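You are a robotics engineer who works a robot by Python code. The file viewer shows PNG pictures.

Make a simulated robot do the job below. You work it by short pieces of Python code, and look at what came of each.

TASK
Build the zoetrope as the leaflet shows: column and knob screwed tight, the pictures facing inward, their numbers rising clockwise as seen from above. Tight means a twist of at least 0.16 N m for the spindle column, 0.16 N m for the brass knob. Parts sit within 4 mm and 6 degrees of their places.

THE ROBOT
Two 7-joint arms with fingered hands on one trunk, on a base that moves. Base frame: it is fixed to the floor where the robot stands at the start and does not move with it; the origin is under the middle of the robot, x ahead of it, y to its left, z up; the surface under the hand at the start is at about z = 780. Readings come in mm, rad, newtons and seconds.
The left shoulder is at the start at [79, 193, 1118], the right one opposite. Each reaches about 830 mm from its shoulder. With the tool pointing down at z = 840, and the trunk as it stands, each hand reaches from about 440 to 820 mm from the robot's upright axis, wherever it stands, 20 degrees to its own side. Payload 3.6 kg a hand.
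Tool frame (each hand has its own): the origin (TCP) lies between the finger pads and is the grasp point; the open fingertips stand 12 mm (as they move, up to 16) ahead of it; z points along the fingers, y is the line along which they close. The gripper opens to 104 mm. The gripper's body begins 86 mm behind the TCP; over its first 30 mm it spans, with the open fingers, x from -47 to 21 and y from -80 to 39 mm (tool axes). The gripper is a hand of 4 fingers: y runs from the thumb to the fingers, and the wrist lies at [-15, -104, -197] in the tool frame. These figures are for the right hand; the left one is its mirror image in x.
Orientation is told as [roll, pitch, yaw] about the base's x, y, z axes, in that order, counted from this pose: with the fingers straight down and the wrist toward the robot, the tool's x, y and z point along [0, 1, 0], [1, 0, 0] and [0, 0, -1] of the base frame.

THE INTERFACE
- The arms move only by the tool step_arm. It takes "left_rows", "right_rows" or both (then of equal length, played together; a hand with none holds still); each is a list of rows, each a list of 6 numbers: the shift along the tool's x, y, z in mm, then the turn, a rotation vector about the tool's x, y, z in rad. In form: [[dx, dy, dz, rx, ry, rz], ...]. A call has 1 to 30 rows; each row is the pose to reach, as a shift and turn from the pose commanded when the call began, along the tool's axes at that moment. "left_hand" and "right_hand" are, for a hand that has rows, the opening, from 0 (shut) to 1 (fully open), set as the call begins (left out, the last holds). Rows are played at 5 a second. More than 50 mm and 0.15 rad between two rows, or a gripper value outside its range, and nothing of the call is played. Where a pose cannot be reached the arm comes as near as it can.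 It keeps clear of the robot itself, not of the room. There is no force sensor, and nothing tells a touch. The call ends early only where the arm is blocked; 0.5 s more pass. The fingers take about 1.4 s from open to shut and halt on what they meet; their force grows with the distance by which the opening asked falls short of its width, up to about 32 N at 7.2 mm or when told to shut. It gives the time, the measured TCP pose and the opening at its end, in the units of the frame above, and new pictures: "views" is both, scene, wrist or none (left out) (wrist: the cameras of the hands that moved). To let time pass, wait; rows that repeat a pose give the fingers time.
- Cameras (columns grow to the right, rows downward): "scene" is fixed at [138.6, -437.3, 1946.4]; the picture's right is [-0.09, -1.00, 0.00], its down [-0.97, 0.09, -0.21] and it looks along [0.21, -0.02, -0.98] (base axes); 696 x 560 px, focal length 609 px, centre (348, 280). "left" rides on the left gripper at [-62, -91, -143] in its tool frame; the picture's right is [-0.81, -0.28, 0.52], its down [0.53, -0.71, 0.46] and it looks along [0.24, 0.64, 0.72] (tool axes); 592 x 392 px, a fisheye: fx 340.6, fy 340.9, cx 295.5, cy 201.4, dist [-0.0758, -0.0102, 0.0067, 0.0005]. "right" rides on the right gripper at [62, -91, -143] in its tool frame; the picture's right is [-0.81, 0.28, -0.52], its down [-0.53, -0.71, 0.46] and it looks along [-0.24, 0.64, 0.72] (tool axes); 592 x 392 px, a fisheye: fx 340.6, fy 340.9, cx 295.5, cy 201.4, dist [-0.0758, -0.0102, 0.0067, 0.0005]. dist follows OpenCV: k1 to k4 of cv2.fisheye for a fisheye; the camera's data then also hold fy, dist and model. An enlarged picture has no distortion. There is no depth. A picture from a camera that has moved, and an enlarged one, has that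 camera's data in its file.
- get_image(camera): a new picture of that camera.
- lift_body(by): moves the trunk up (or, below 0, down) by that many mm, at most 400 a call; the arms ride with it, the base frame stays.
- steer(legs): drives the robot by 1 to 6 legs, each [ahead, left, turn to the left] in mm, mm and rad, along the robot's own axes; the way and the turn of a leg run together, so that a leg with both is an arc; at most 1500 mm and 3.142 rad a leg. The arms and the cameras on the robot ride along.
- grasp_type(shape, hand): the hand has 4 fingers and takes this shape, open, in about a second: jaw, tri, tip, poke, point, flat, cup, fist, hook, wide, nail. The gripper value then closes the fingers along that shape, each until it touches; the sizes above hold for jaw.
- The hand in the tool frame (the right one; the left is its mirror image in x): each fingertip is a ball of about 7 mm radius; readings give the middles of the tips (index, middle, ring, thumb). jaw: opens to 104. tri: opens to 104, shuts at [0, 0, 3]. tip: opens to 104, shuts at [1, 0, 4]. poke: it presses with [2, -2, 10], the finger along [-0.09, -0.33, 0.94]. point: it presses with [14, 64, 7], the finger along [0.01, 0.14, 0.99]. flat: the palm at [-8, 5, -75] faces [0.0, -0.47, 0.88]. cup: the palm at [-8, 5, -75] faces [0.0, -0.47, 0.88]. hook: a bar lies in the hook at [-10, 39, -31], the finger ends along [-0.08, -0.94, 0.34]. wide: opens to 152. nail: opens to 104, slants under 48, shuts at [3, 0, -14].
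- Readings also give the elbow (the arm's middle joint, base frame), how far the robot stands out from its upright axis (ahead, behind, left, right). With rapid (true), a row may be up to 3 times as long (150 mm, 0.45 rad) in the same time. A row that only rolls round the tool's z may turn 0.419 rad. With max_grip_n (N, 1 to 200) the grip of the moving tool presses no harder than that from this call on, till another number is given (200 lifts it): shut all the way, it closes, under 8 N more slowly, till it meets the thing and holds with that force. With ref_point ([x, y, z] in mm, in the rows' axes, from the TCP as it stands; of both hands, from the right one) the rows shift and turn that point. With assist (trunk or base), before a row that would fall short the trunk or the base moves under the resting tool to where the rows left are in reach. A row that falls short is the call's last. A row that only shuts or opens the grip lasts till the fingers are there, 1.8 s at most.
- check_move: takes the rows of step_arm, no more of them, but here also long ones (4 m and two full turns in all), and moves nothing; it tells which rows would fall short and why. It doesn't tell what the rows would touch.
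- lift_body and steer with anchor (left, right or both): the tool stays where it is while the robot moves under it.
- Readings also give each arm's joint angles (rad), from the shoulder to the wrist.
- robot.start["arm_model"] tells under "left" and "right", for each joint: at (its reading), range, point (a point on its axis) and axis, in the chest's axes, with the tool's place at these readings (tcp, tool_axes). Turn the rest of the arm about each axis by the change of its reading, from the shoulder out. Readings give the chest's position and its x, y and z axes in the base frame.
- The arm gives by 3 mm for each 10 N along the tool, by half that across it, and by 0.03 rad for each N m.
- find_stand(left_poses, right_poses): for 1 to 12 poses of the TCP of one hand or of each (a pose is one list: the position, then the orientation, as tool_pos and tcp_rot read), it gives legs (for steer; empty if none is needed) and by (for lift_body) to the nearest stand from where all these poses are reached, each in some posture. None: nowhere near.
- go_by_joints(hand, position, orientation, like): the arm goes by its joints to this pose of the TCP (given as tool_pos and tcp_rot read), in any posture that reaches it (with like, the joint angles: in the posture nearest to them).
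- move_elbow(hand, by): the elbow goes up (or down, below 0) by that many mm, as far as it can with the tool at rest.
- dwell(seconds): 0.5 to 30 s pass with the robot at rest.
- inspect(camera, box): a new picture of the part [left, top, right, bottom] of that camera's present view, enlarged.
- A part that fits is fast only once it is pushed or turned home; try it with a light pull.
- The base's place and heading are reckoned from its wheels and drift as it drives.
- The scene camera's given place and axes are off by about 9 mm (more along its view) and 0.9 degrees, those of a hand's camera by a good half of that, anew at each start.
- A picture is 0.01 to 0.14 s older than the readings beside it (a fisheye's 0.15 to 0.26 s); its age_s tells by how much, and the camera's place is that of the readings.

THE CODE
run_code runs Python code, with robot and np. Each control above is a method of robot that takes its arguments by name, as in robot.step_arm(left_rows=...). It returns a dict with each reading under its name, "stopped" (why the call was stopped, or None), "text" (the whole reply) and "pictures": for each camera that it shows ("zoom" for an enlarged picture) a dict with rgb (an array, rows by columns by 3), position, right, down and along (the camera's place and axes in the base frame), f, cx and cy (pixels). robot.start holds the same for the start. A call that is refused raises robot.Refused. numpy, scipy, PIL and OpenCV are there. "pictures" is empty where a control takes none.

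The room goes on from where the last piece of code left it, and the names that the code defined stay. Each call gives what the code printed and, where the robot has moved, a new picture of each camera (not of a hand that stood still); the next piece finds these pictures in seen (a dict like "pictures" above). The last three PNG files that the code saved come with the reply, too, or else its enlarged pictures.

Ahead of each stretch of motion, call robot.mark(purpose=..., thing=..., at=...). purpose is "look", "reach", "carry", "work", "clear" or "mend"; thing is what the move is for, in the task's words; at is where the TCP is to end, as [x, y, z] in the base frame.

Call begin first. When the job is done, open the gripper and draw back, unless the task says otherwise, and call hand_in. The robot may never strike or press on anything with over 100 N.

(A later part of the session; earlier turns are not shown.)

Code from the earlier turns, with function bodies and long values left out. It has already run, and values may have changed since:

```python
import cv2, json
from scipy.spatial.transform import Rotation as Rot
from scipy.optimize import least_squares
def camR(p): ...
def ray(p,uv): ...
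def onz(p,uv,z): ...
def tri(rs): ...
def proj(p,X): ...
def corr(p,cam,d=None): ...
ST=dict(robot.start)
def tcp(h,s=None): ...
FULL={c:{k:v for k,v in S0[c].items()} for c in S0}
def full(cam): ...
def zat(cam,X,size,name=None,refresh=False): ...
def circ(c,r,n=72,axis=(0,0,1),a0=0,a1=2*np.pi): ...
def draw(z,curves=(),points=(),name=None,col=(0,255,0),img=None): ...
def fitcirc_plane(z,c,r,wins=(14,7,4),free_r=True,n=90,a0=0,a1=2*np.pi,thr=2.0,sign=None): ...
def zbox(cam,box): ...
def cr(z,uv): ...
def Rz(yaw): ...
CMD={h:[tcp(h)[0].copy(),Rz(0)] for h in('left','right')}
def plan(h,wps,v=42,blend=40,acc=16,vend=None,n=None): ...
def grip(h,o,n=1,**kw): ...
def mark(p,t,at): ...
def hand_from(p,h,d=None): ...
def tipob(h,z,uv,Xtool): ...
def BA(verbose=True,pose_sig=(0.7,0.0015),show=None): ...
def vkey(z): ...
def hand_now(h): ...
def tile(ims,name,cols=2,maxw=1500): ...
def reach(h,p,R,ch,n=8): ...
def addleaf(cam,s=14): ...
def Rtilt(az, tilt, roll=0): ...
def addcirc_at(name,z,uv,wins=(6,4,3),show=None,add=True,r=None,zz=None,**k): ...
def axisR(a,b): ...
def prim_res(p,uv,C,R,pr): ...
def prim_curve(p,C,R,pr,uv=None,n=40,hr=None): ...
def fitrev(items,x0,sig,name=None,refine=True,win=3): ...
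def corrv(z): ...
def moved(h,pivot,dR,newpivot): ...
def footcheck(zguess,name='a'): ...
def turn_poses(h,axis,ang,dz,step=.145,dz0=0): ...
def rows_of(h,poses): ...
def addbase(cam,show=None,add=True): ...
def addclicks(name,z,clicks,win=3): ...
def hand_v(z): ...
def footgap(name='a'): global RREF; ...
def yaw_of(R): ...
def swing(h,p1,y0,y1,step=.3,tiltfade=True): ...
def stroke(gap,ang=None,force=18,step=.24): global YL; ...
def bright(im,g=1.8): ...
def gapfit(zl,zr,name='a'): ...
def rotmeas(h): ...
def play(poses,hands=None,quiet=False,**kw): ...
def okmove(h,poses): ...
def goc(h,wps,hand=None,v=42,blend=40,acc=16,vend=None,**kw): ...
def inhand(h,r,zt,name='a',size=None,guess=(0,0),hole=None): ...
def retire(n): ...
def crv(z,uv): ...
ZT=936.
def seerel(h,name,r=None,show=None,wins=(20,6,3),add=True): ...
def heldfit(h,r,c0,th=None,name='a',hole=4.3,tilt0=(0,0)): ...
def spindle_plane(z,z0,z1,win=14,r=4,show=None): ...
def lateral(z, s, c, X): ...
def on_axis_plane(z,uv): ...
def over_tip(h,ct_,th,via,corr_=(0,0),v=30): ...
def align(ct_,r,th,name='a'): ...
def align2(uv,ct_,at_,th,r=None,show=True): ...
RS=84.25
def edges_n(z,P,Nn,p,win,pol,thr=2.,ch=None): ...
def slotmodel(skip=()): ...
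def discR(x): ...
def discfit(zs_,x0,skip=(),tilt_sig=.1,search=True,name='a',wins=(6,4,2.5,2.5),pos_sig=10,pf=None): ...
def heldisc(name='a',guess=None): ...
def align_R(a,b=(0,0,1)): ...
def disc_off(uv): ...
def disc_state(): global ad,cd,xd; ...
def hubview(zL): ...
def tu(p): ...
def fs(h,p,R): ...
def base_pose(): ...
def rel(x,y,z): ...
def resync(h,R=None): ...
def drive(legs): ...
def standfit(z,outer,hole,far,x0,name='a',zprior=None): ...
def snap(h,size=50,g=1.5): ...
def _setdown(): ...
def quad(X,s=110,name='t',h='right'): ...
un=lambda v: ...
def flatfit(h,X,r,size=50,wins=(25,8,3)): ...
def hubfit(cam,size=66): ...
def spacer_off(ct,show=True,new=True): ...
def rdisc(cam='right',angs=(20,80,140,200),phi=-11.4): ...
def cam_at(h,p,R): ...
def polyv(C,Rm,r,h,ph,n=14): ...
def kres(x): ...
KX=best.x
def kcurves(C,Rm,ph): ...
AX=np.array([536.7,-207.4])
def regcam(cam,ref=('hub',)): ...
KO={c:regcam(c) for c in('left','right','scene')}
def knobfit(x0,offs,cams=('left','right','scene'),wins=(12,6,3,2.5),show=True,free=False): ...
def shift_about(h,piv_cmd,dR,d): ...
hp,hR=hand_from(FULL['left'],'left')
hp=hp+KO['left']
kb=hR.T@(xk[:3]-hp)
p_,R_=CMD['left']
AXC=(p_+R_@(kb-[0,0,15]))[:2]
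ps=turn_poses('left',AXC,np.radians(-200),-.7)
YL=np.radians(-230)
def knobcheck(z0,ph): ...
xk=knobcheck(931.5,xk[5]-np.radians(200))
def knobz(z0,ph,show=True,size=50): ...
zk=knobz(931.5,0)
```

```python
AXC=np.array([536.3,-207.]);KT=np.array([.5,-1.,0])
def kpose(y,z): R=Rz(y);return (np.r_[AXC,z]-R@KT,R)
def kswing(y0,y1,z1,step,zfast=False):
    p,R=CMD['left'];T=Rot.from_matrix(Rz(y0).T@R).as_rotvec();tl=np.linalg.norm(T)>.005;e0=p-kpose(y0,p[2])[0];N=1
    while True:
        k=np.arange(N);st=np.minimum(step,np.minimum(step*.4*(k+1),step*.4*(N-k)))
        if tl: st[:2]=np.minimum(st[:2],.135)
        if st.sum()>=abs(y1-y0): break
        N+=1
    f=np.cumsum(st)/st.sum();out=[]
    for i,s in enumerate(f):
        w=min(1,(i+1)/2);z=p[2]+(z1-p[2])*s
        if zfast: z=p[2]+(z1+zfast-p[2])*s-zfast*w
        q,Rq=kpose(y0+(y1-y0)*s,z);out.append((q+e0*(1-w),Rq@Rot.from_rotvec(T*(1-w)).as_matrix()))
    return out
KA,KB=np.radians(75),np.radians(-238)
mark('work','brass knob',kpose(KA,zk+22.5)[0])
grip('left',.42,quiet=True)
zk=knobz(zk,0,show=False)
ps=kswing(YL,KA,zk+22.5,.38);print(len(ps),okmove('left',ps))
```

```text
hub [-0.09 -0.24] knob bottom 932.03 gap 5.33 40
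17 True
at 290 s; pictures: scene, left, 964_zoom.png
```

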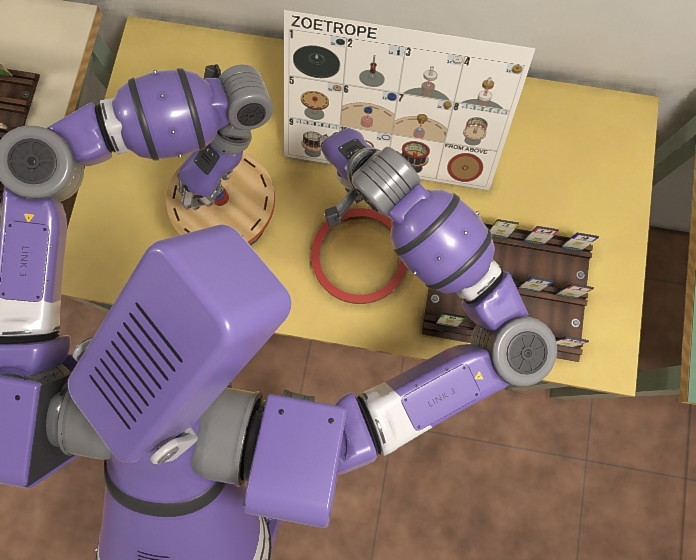

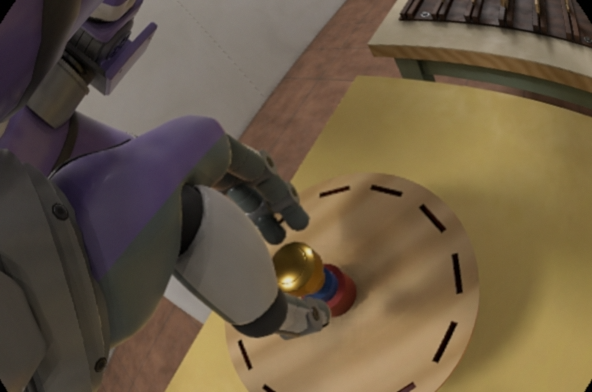

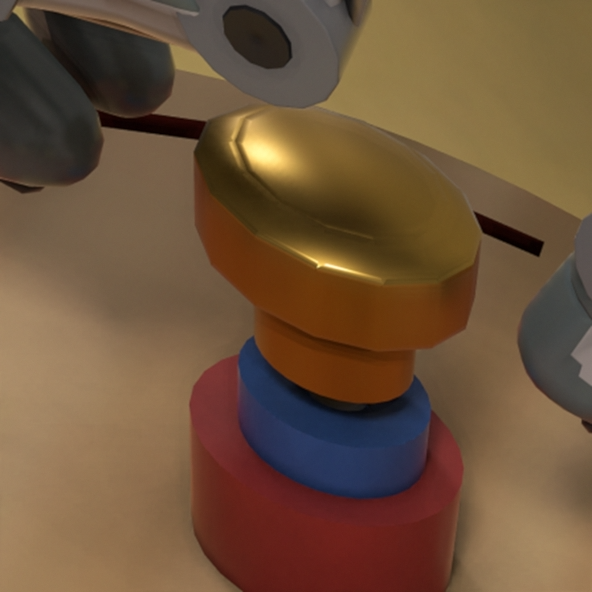

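```python
def kstroke(zk,ang=None,force=18,press=1.2,back=True):
    global YL
    if back:
        mark('work','brass knob',kpose(KA,zk+22.5)[0])
        play({'left':kswing(YL,KA,zk+22.5,.38)},quiet=True);YL=KA
    grip('left',0,max_grip_n=force,quiet=True);print('grip',ST['left_width'],ST['left_fingertips'],tcp('left')[0]-CMD['left'][0])
    y1=KB if ang is None else KA-ang
    ps=kswing(KA,y1,zk+22.5-press-1.25*(KA-y1)/2/np.pi,.28,zfast=press);mark('work','brass knob',ps[-1][0])
    play({'left':ps});YL=y1;print(ST['left_fingertips'])
kstroke(zk)
zk=knobz(zk-1,0)
```

```text
grip 22.8 [[-8.9, 15.4, 4.6], [7.8, 18.1, 3.7], [24.8, -7.1, -56.9], [-0.7, -20.9, 3.0]] [0.66 0.46 1.87]
left t 300.6 pos [ 536.4 -204.6  954.1] rpy [ -0.1   0.3 121.8] meas-cmd [0.21 1.29 1.86] mrad [-4.6 -4.  -4.3] w 21.6
[[-7.1, 16.4, 2.8], [8.5, 17.4, 3.1], [25.3, -4.1, -66.5], [0.5, -19.8, 2.8]]
hub [-0.24 -0.29] knob bottom 930.91 gap 4.21 40
at 301 s; pictures: scene, left, t.png
```

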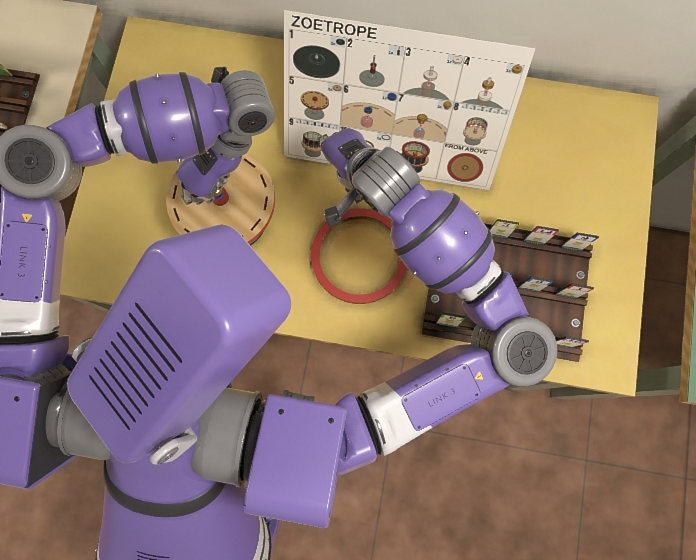

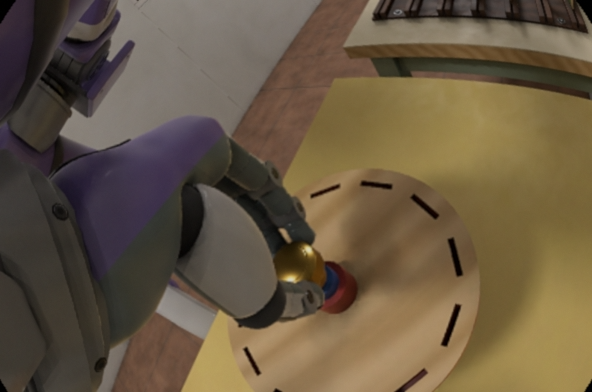

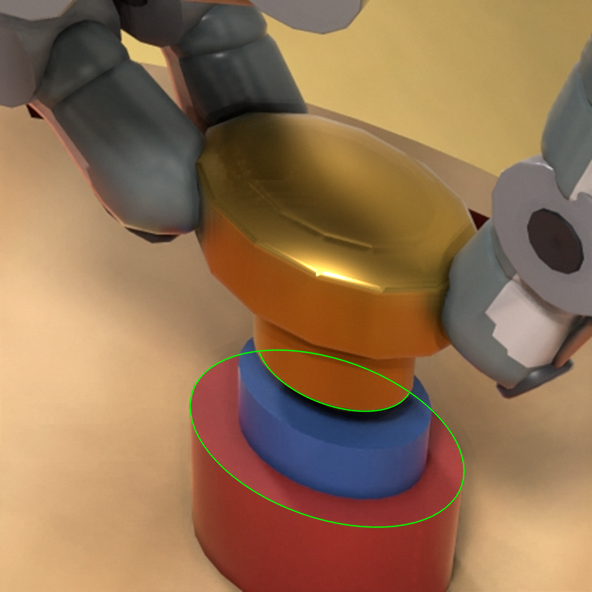

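```python
for _ in range(2):
    grip('left',.42,quiet=True)
    kstroke(zk,press=.8)
    zk=knobz(zk-1.1,0);rotmeas('left')
```

```text
grip 24.0 [[-8.8, 17.0, 4.1], [9.8, 16.4, 3.5], [25.4, -7.3, -55.8], [0.3, -21.9, 3.2]] [0.66 2.06 0.19]
left t 312.4 pos [ 535.5 -206.   952.5] rpy [  0.7   0.  122. ] meas-cmd [-0.69 -0.11  0.98] mrad [-6.4 10.2  0.7] w 22.0
[[-10.3, 15.4, 2.8], [8.2, 17.1, 3.5], [24.9, -4.4, -65.4], [-1.6, -19.4, 2.4]]
hub [-0.13 -0.24] knob bottom 929.88 gap 3.18 40
 mrad cam [-4.7 10.9  0.2] tcp [-6.4 10.2  0.7] pos [-0.06  1.21  0.48] [-0.69 -0.11  0.98]
grip 23.6 [[-9.3, 18.1, 4.2], [9.8, 18.4, 3.5], [25.0, -7.1, -56.7], [-0.4, -20.5, 3.3]] [-0.04 -0.34  0.02]
left t 324.1 pos [ 536.6 -205.4  951.9] rpy [  0.1  -0.1 121.7] meas-cmd [0.41 0.49 1.4 ] mrad [ 1.2  1.9 -5.3] w 22.1
[[-8.7, 18.0, 2.9], [9.5, 17.4, 2.6], [25.1, -4.1, -65.1], [0.9, -19.1, 3.0]]
hub [-0.03  0.12] knob bottom 928.81 gap 2.11 40
 mrad cam [ 1.1  1.1 -3.9] tcp [ 1.2  1.9 -5.3] pos [0.83 0.46 1.36] [0.41 0.49 1.4 ]
at 324 s; pictures: scene, t.png
```

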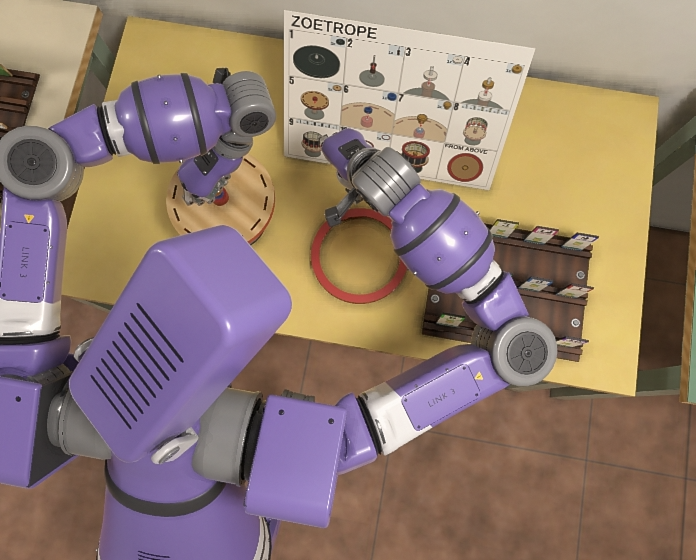

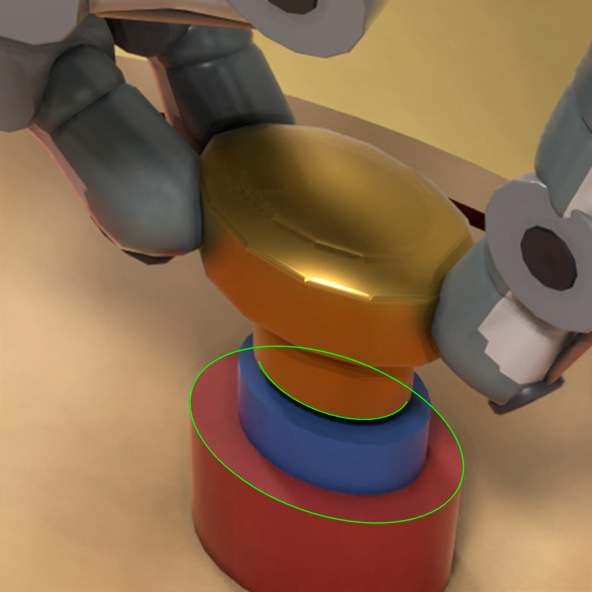

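```python
grip('left',.42,quiet=True)
kstroke(zk,press=.8,force=14)
zk=knobz(zk-1.1,0);rotmeas('left')
xd=rdisc()
```

```text
grip 21.7 [[-8.6, 16.3, 4.6], [7.7, 18.6, 3.6], [25.1, -7.7, -57.0], [-0.3, -21.1, 2.9]] [-0.44  0.76  1.49]
left t 335.6 pos [ 536.1 -205.   951. ] rpy [  0.3   0.1 122.5] meas-cmd [-0.09  0.89  1.57] mrad [-4.   4.5  8.7] w 20.2
[[-9.9, 15.1, 3.5], [8.3, 16.6, 3.1], [24.5, -4.6, -66.3], [-4.7, -21.0, 2.0]]
hub [0.37 0.11] knob bottom 927.82 gap 1.12 40
 mrad cam [-3.1  4.3  8.9] tcp [-4.   4.5  8.7] pos [1.41 1.46 0.57] [-0.09  0.89  1.57]
disc [ 536.19 -207.97  899.15] tilt [ 0.11 -0.08] phi -11.31 inliers 361 of 373
at 336 s; pictures: scene, t.png
```

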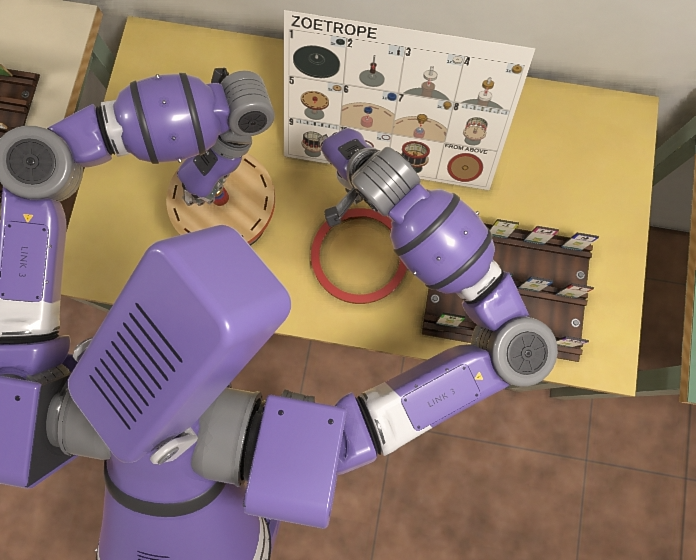

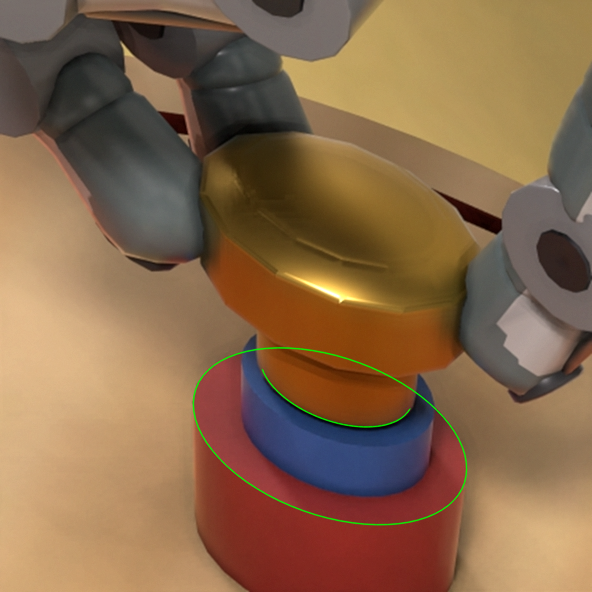

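```python
r_load=rotmeas('left')
xk0=knobfit(np.r_[AX,zk,0,0,0],KO,cams=('right',),wins=(10,6,3,2.5),show=False)
grip('left',.42,quiet=True)
r_free=rotmeas('left');print('twist',(r_load-r_free)[2]/.03)
zk=knobz(zk,0)
def knobphase(zk):
    full('left');KO['left']=regcam('left');best=[]
    for ph in np.radians([0,8.6,17.1]):
        x=knobfit(np.r_[AX,zk,0,0,ph],KO,cams=('left','right'),wins=(10,6,3,2.5),show=False);best.append(np.degrees(x[5])%(360/14))
    print(best)
knobphase(zk)
```

```text
mrad cam [-3.1  4.3  8.9] tcp [-4.   4.5  8.7] pos [1.41 1.46 0.57] [-0.09  0.89  1.57]
knob bottom - tip [-0.64 -1.51 -6.51] axis deg [-0.1   0.05] phase 7.0 inl 77 84
 mrad cam [ 0.9 -0.7  3.5] tcp [0.8 0.5 3.7] pos [ 0.96 -0.32  0.94] [-1.49 -0.81  0.17]
twist 0.1733141111930003
hub [-0.06 -0.29] knob bottom 927.8 gap 1.1 40
disc [ 536.21 -206.77  898.28] tilt [-0.07 -0.02] phi -11.27 inliers 244 of 244
left hub at [ 536.06 -206.69  917.98] 52
knob bottom - tip [ 0.    0.33 -8.63] axis deg [ 0.31 -0.35] phase 7.0 inl 99 151
knob bottom - tip [-0.03  0.06 -8.48] axis deg [0.13 0.44] phase 6.8 inl 123 166
knob bottom - tip [ 0.02  0.16 -8.52] axis deg [0.11 0.08] phase 9.7 inl 101 144
[np.float64(7.031416577329392), np.float64(6.799576590650342), np.float64(9.74771050878352)]
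at 337 s; pictures: scene, left, t.png
```

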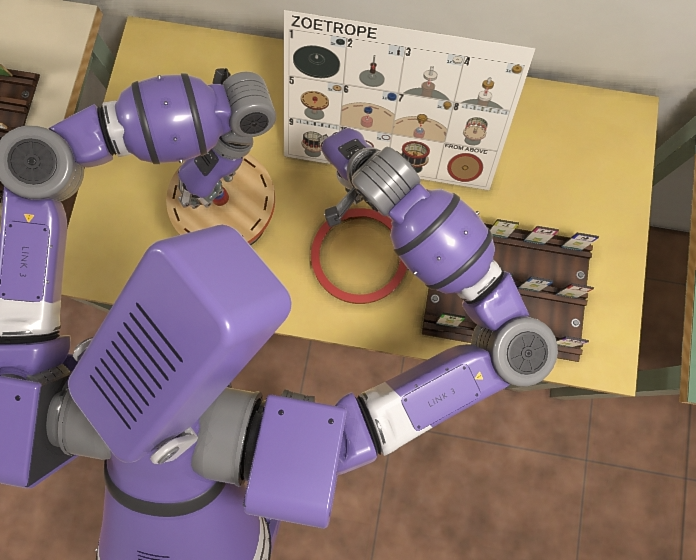

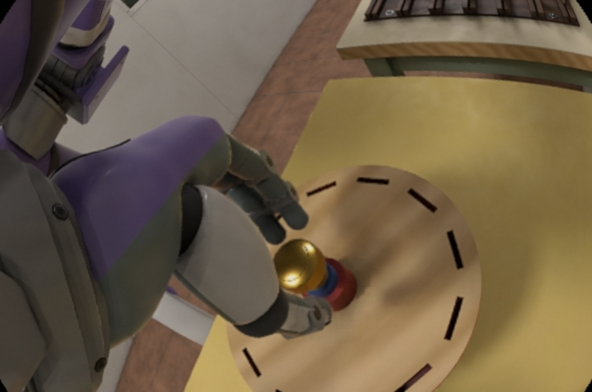

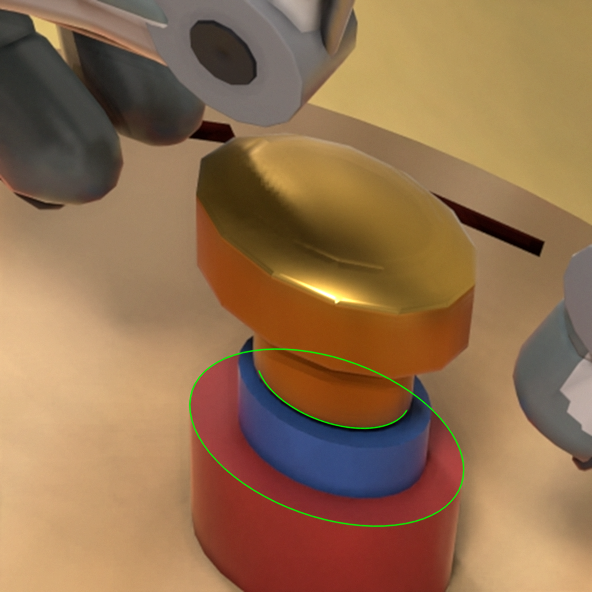

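```python
Y2=np.radians(-60)
mark('work','brass knob',kpose(Y2,zk+22)[0])
play({'left':kswing(YL,Y2,zk+22,.38)},quiet=True);YL=Y2
r0=rotmeas('left')
grip('left',0,max_grip_n=32,quiet=True);print(ST['left_width'],ST['left_fingertips']);r1=rotmeas('left')
y1=Y2-np.radians(25)
ps=kswing(Y2,y1,zk+22-3,.1,zfast=3)
play({'left':ps});YL=y1;print(ST['left_width'],ST['left_fingertips']);r2=rotmeas('left')
print('twist',(r2-r0)[2]/.03);zk=knobz(zk,0);knobphase(zk)
```

```text
mrad cam [-3.3  2.3 -1.4] tcp [ 0.5 -0.9  0.2] pos [0.24 1.   0.53] [0.43 0.82 1.4 ]
23.1 [[-8.9, 16.1, 3.9], [9.2, 17.2, 3.5], [24.7, -7.2, -57.4], [0.0, -21.4, 2.9]]
 mrad cam [-2.6  2.5 -2.2] tcp [-1.7 -1.  -2.8] pos [-0.24  0.92  0.27] [0.03 0.82 1.3 ]
left t 343.0 pos [ 538.1 -207.   950.1] rpy [ -0.2   0.1 -84.8] meas-cmd [2.21 1.04 3.3 ] mrad [0.7 3.1 3.5] w 19.3
19.3 [[-10.5, 15.2, 3.6], [8.8, 15.5, 2.4], [25.5, -3.6, -65.9], [-5.9, -18.4, 1.9]]
 mrad cam [1.  3.3 4.9] tcp [0.7 3.1 3.5] pos [1.95 1.88 2.48] [2.21 1.04 3.3 ]
twist 0.16006455204559158
hub [-0.5  -0.12] knob bottom 927.21 gap 0.51 27
disc [ 536.4  -205.65  898.38] tilt [ 0.13 -0.02] phi -11.79 inliers 263 of 264
left hub at [ 536.45 -205.87  918.08] 47
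knob bottom - tip [-0.14  0.14 -8.23] axis deg [-0.46 -0.14] phase 3.0 inl 68 95
knob bottom - tip [-0.14  0.12 -8.26] axis deg [-0.46 -0.11] phase 3.3 inl 62 91
knob bottom - tip [-0.18 -0.02 -8.26] axis deg [-0.53  0.14] phase 24.3 inl 58 88
[np.float64(2.971100976764351), np.float64(3.277705706129), np.float64(24.32511029146406)]
at 343 s; pictures: scene, left, t.png
```

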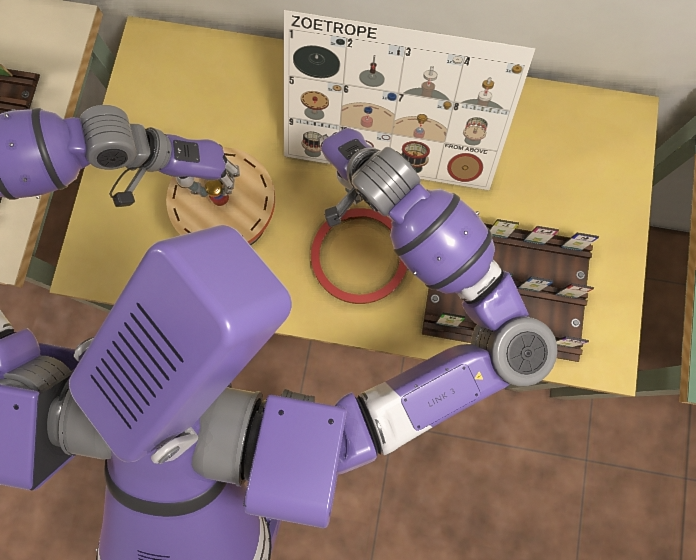

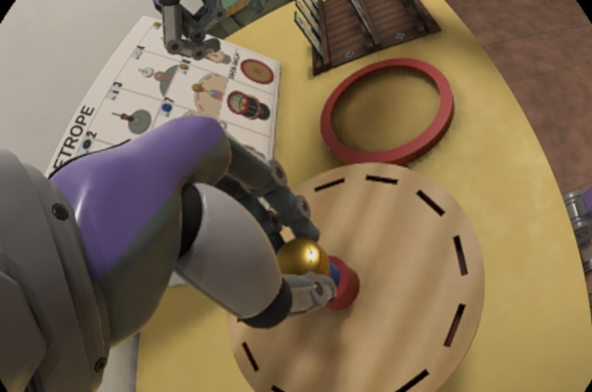

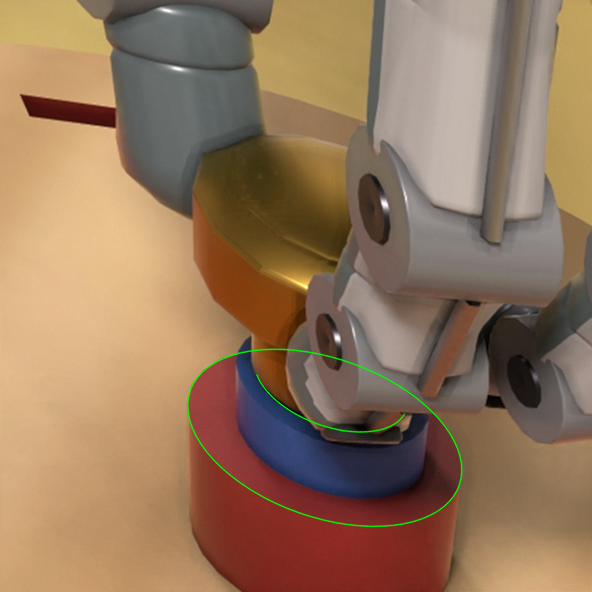

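```python
def campose_vs(pa,pb,cam='left'):
    """true turn of the hand between two pictures, from features of the fixed room (rack, ring, leaflet, table)"""
    sift=cv2.SIFT_create(4000,contrastThreshold=.01);up=lambda p:cv2.resize(cv2.cvtColor(p['rgb'],cv2.COLOR_RGB2GRAY),None,fx=2,fy=2,interpolation=cv2.INTER_CUBIC)
    ka,da=sift.detectAndCompute(up(pa),None);kb_,db=sift.detectAndCompute(up(pb),None)
    m=[a for a,b in cv2.BFMatcher().knnMatch(da,db,k=2) if a.distance<.7*b.distance]
    A=np.array([ka[a.queryIdx].pt for a in m])/2-.25;B=np.array([kb_[a.trainIdx].pt for a in m])/2-.25
    return A,B
PL_a=full('left')
p_,R_=CMD['left'];y1=YL-np.radians(15)
ps=[]
for s in(.25,.55,.85,1):
    q,Rq=kpose(YL+(y1-YL)*s,p_[2]-.7*s);ps.append((q+Rq[:,0]*1.0*s,Rq))
mark('work','brass knob',ps[-1][0])
play({'left':ps});YL=y1;print(ST['left_width'],ST['left_fingertips']);r3=rotmeas('left')
print('twist',(r3-r0)[2]/.03);zk=927.8;knobz(zk,0,show=False)
full('left');KO['left']=regcam('left');full('scene')
for ph in np.radians([-8,-3,3]): x=knobfit(np.r_[AX,zk,0,0,ph],KO,cams=('left','right','scene'),wins=(8,5,3,2.5))
```

```text
left t 344.4 pos [ 536.6 -208.2  948.3] rpy [  0.1  -0.2 -99.3] meas-cmd [-0.02 -0.13  2.2 ] mrad [-3.3 -1.5 12.3] w 19.0
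19.0 [[-10.5, 14.6, 4.1], [8.8, 15.5, 2.4], [25.5, -3.6, -65.9], [-5.2, -18.8, 1.8]]
 mrad cam [-4.6  0.3 13.9] tcp [-3.3 -1.5 12.3] pos [ 0.68 -0.33  1.94] [-0.02 -0.13  2.2 ]
twist 0.4561793034422596
hub [-0.1  -0.29] knob bottom 927.67 gap 0.97 26
disc [ 536.89 -208.11  897.23] tilt [0.01 0.03] phi -16.99 inliers 253 of 254
left hub at [ 537.06 -208.32  916.93] 45
knob bottom - tip [-0.13 -0.24 -8.55] axis deg [-0.22  0.86] phase -11.8 inl 95 132
knob bottom - tip [-0.4  -0.59 -8.43] axis deg [0.56 2.24] phase -11.6 inl 89 135
knob bottom - tip [-0.37 -0.37 -8.49] axis deg [0.53 1.86] phase 2.8 inl 75 119
at 344 s; pictures: scene, left, t.png
```

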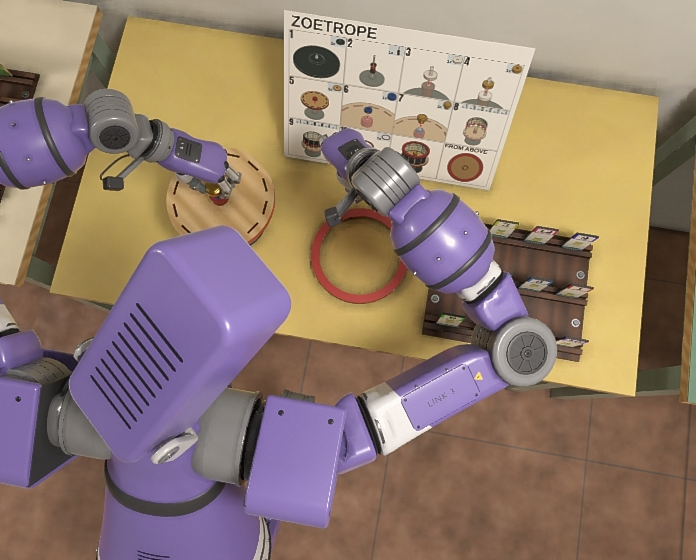

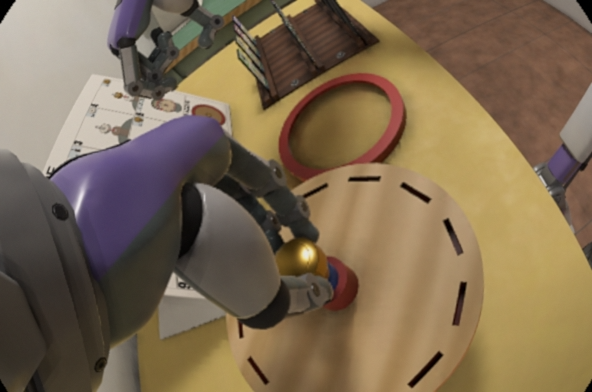

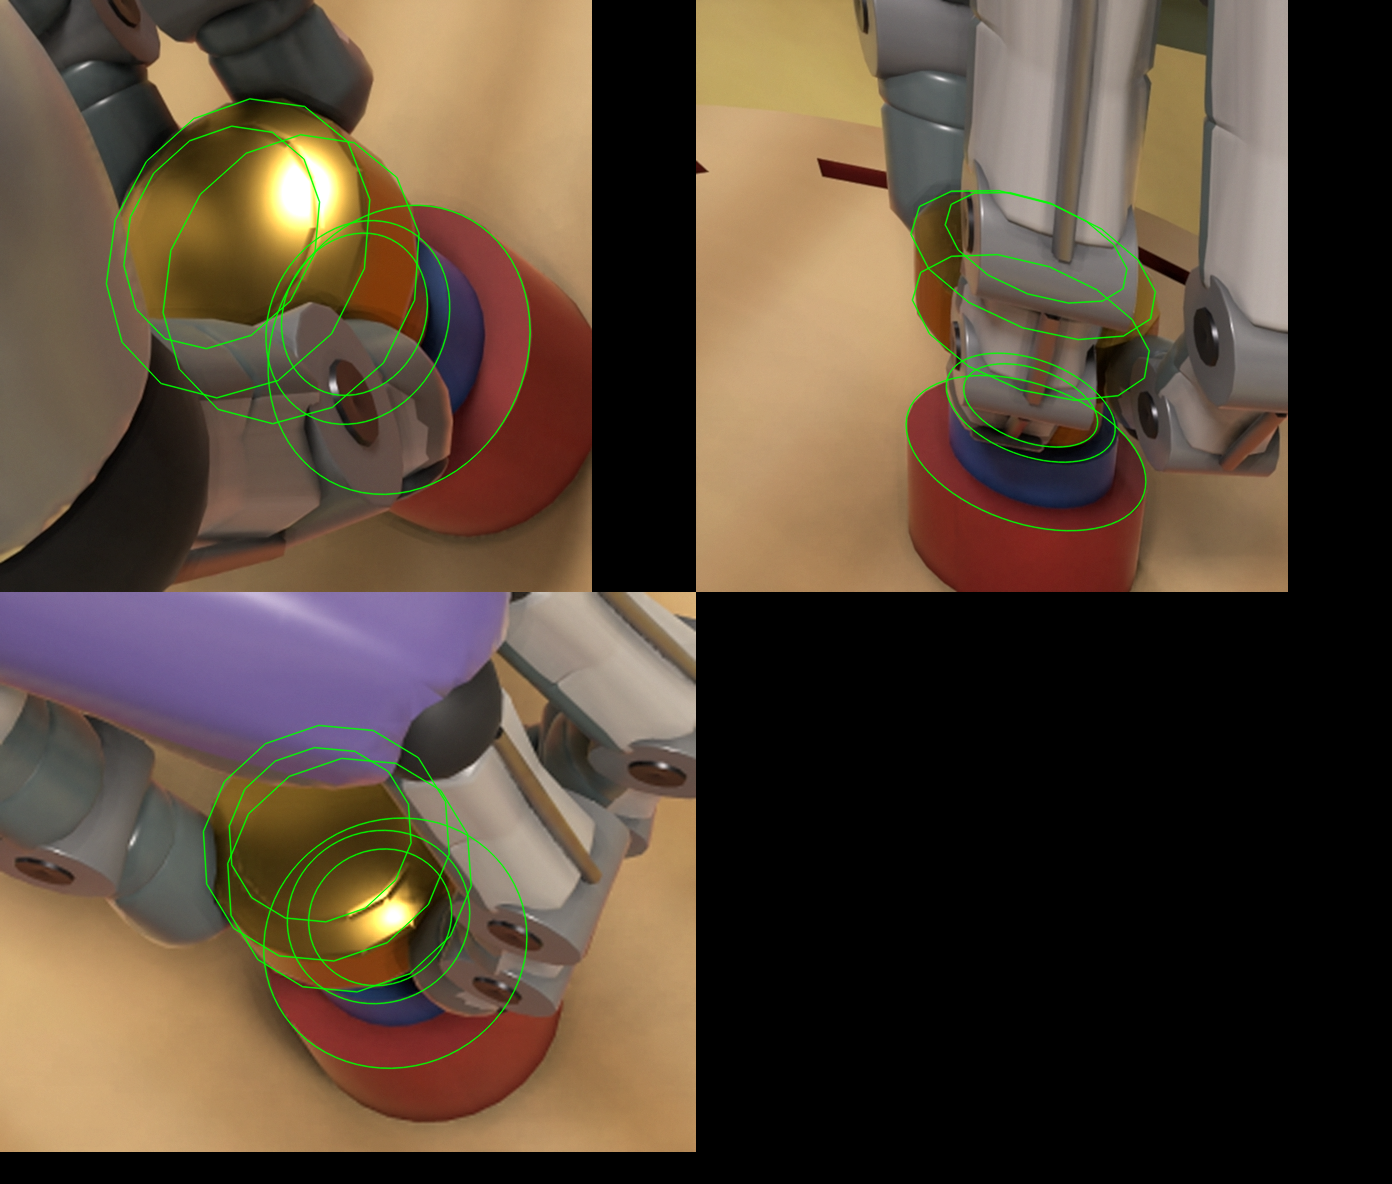

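```python
def shots(cam,boxes):
    p=full(cam);Rc=camR(p);out=[]
    for b in boxes:
        z=robot.inspect(camera=cam,box=list(b))['pictures']['zoom'];z['cam']=cam;out.append(z)
    return p,out
def handturn(A,B,cam='left',depth=None):
    (pa,za),(pb,zb)=A,B;sift=cv2.SIFT_create(3000,contrastThreshold=.008);XA=[];DB=[]
    for a,b in zip(za,zb):
        g=lambda z:cv2.cvtColor(z['rgb'],cv2.COLOR_RGB2GRAY)
        ka,da=sift.detectAndCompute(g(a),None);kb_,db=sift.detectAndCompute(g(b),None)
        if da is None or db is None or len(kb_)<3: continue
        m=[u for u,v in cv2.BFMatcher().knnMatch(da,db,k=2) if u.distance<.7*v.distance]
        if len(m)<3: continue
        ua=np.array([ka[u.queryIdx].pt for u in m]);ub=np.array([kb_[u.trainIdx].pt for u in m])
        o,d=ray(a,ua);d=np.atleast_2d(d);X=depth(a,o,d);XA.append(X)
        DB.append(np.atleast_2d(ray(b,ub)[1])@camR(pb))
    XA=np.concatenate(XA);DB=np.concatenate(DB);Ra=camR(pa);oa=np.array(pa['position'])
    def f(x):
        v=(XA-(oa+x[:3]))@(Rot.from_rotvec(x[3:]).as_matrix()@Ra);v/=np.linalg.norm(v,axis=1)[:,None];return (np.cross(v,DB)*2000).ravel()
    s=least_squares(f,np.zeros(6),loss='cauchy',f_scale=.7,x_scale=[1,1,1,.003,.003,.003]);sd=np.sqrt(np.diag(np.linalg.inv(s.jac.T@s.jac)))*.5
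    hp,_=hand_from(pa,cam);dp=s.x[:3]+np.cross(s.x[3:],hp-oa)
    print(len(XA),'matches; turn mrad',s.x[3:]*1e3,'+-',sd[3:]*1e3,'tcp shift',dp,'median res',np.median(np.abs(s.fun)));return s.x[3:],dp
def roomdepth(z,o,d):
    t=(790-o[2])/d[:,2]
    if z.get('leaf'): t=np.full(len(d),z['leaf'])
    return o+d*t[:,None]
BX=[(240,10,320,110),(310,0,390,80),(270,70,410,170),(80,75,160,135),(160,95,235,135),(150,280,235,345)]
SA=shots('left',BX)
for z in SA[1][3:5]: z['leaf']=430
print([np.round(np.linalg.norm(np.array([700,-420,900])-SA[0]['position']))])
r_load=rotmeas('left')
mark('work','brass knob',CMD['left'][0])
grip('left',.42,quiet=True)
r_free=rotmeas('left');print('twist by readings',(r_load-r_free)[2]/.03)
SB=shots('left',BX)
w,dp=handturn(SA,SB,depth=roomdepth);print('twist by pictures',-w[2]/.03)
tile([z['rgb'] for z in SB[1]],'t',3)
```

```text
[np.float64(421.0)]
 mrad cam [-4.6  0.3 13.9] tcp [-3.3 -1.5 12.3] pos [ 0.68 -0.33  1.94] [-0.02 -0.13  2.2 ]
 mrad cam [-2.7  1.7 -1.9] tcp [-3.5 -2.4 -0.7] pos [-0.09  0.11  0.69] [ 0.38  0.47 -0.2 ]
twist by readings 0.47966789906546786
1283 matches; turn mrad [  1.41  -0.79 -15.62] +- [0.1  0.08 0.08] tcp shift [-0.93 -0.94 -1.09] median res 0.592561112897183
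twist by pictures 0.5205274509219705
tile scale 0.8446
at 346 s; pictures: scene, left, t.png
```

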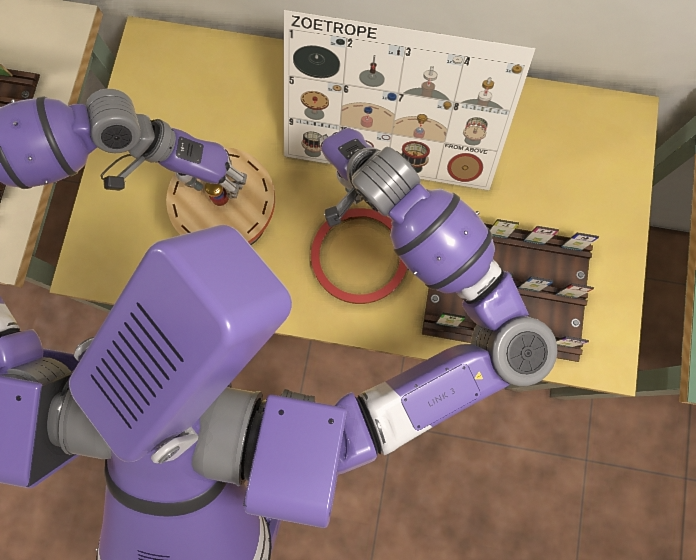

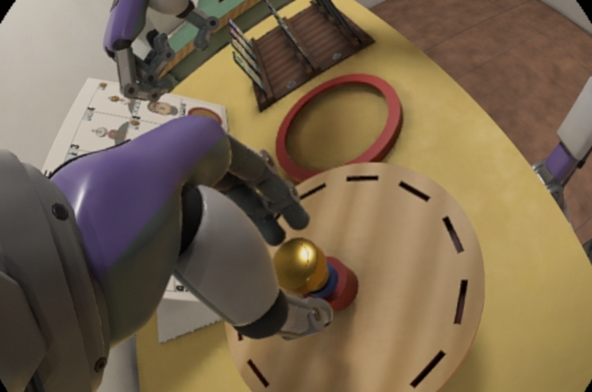

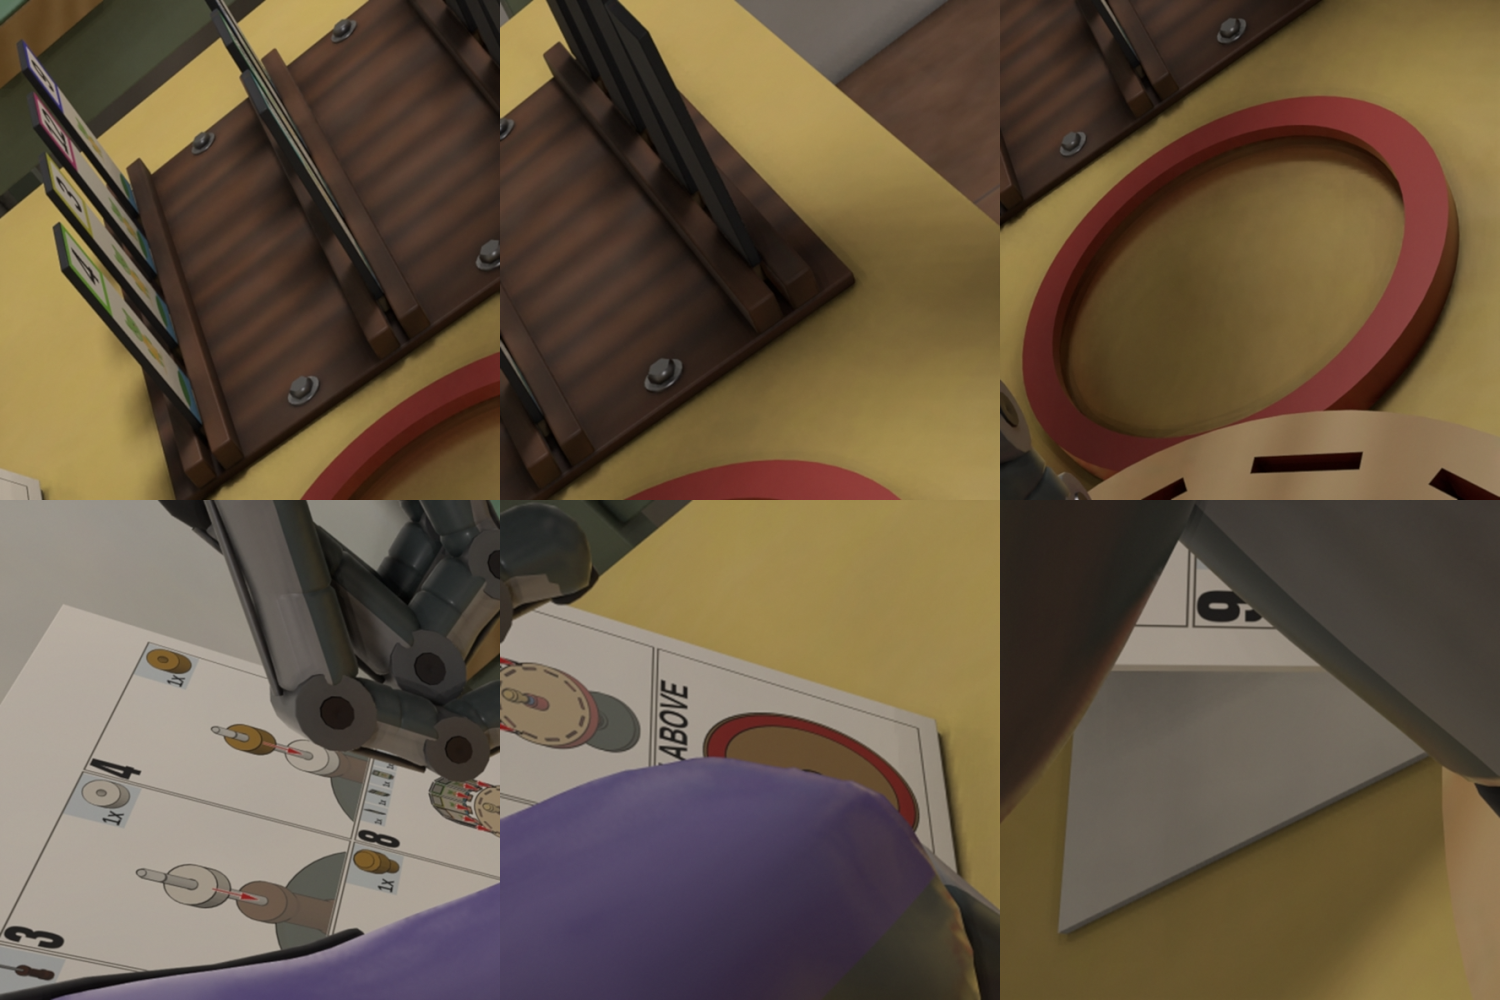

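```python
for c_ in('scene','right','left'): full(c_)
s1=zbox('scene',[510,215,605,295]);s2=zbox('scene',[520,270,605,365])
l1=zbox('left',[225,10,295,110])
s3=zbox('scene',[450,105,510,150]);s4=zbox('scene',[435,145,495,190])
r1_=zbox('right',[225,170,310,250])
tile([s1['rgb'],s2['rgb'],l1['rgb'],s3['rgb'],s4['rgb'],r1_['rgb']],'t',3)
tile([s1['rgb'],l1['rgb']],'a',2)
```

```text
tile scale 0.7184
at 346 s; pictures: t.png, a.png
```

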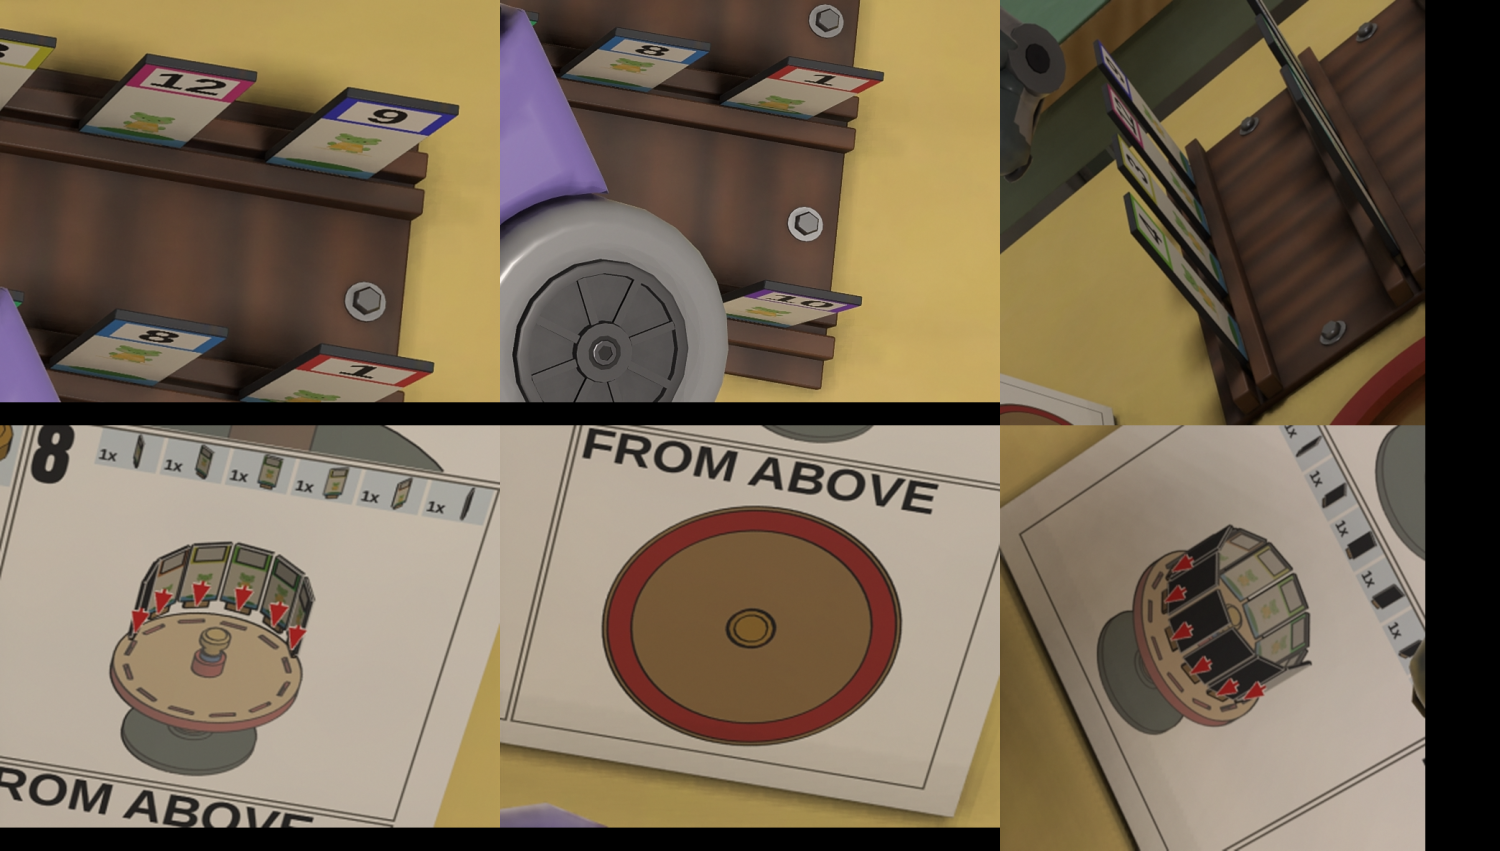

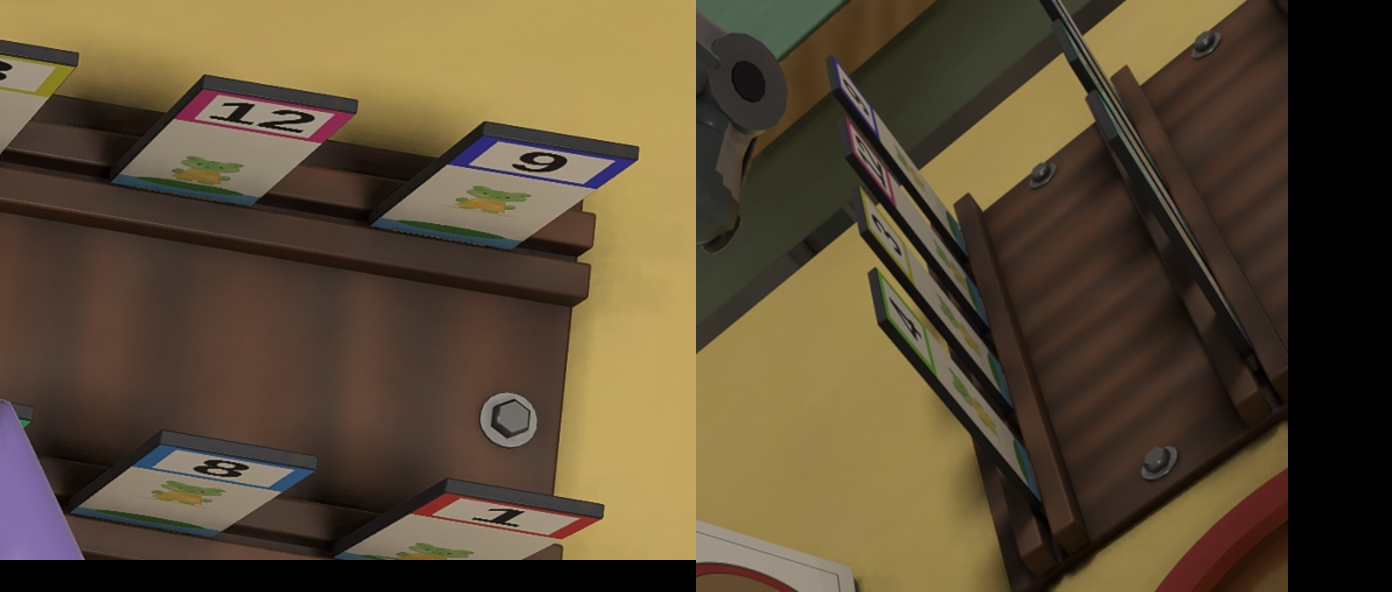

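```python
for z,c in((s1,'scene'),(s2,'scene'),(l1,'left')): z['cam']=c
print(tri([cr(s1,(203,87)),cr(l1,(157,163))]),tri([cr(s1,(484,135)),cr(l1,(144,99))]),tri([cr(s1,(638,159)),cr(l1,(138,57))]))
P=corr(s1,'scene')
for zt_ in(880,890,900):
    a=onz(P,(484,135),zt_);b=onz(P,(638,159),zt_);print(zt_,a,b,np.linalg.norm(a-b),np.degrees(np.arctan2(*(a-b)[1::-1])))
# bottom corner straight below the top corner
def below(z,top,uv):
    o,d=cr(z,uv);t=((top[:2]-o[:2])@d[:2])/(d[:2]@d[:2]);X=o+d*t;return X,np.linalg.norm(X[:2]-top[:2])
a=tri([cr(s1,(484,135)),cr(l1,(144,99))])[0];print(below(s1,a,(374,228)))
```

```text
(array([ 446.92, -777.6 ,  881.56]), [0.3, 0.3]) (array([ 429.7 , -848.44,  880.61]), [0.2, 0.2]) (array([ 418.67, -885.16,  883.99]), [1.3, 1.3])
880 [ 430.04 -848.73  880.  ] [ 421.02 -887.27  880.  ] 39.58010698610173 76.82580446662223
890 [ 427.37 -844.82  890.  ] [ 418.43 -883.    890.  ] 39.20898718184712 76.82580446662226
900 [ 424.7  -840.91  900.  ] [ 415.85 -878.72  900.  ] 38.83786737759241 76.82580446662226
(array([ 428.85, -849.01,  791.85]), np.float64(1.0198898440476436))
at 346 s; pictures: none, as the robot has not moved
```

```python
CZ=881.;CYAW=np.radians(-13.2)
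P=corr(s1,'scene');cn=np.array([np.cos(CYAW),np.sin(CYAW),0])
CARD={}
for k,(a,b) in {1:((445,491),(603,518)),9:((484,135),(638,159)),12:((203,87),(357,112)),8:((160,444),(316,470))}.items():
    A,B=onz(P,a,CZ),onz(P,b,CZ);CARD[k]=(A+B)/2+cn*2;print(k,CARD[k],np.linalg.norm(A-B),np.degrees(np.arctan2(*(A-B)[1::-1]))-90)
pL,RL=np.array([760,-105,965.]),Rz(np.radians(-100))
slot=np.r_[AX+RS*np.array([np.cos(-.297),np.sin(-.297)]),898]
print('left sees slot at',proj(cam_at('left',pL,RL),slot),proj(cam_at('left',pL,RL),slot+[0,0,100]),cam_at('left',pL,RL)['position'])
p_,R_=CMD['left'];psL=plan('left',[(p_+[0,0,50],R_),(pL,RL)],v=42,acc=14,blend=22)
pR,RR=CARD[1]+[0,0,30],Rz(CYAW)
psR=plan('right',[(pR+[20,50,50],RR),(pR,RR)],v=44,acc=14,blend=40)
print(okmove('left',psL),okmove('right',psR),len(psL),len(psR))
for k,p in {5:(290,-610),10:(235,-820),4:(480,-665),9:CARD[9][:2]}.items():
    print(k,robot.check_move(right_rows=rows_of('right',[(np.r_[p,990],RR),(np.r_[p,867],RR)]))['text'].split('\n')[0])
print(robot.check_move(right_rows=rows_of('right',[(slot+[0,0,190],RR),(slot+[0,0,70],RR),(np.r_[AX+RS*np.array([np.cos(.23),np.sin(.23)]),968],Rz(.23))]))['text'].split('\n')[0])
```

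```text
1 [ 334.4  -845.23  881.  ] 39.91631248866958 -13.811516417645706
9 [ 427.21 -868.05  881.  ] 39.54299500567625 -13.174195533377855
12 [ 444.7  -797.69  881.  ] 39.83441973636734 -13.563302587793942
8 [ 351.35 -774.78  881.  ] 39.66130007759173 -13.564322753428826
left sees slot at [389.7   87.59] [342.82   3.57] [ 714.74   -4.62 1108.  ]
left hand would fall short: row 10 (row 10: the arm is stretched; short by 5.0 mm and 0.0 rad; no clear posture reaches the last pose from here; it does with the base 100.0 mm ahead and 0.0 to the left; it does with the tool turned by [-0.052, -0.262, 0.0] rad about the base axes; with assist the robot looks for a place from which the rows are in reach)
False True 10 14
5 every row is in reach
10 every row is in reach
4 every row is in reach
9 every row is in reach
right hand would fall short: row 2, 3 (row 2: the arm would meet the other arm; short by 36.0 mm and 0.0 rad; another posture of the arm reaches the last pose; with assist the robot looks for a place from which the rows are in reach)
at 346 s; pictures: scene
```

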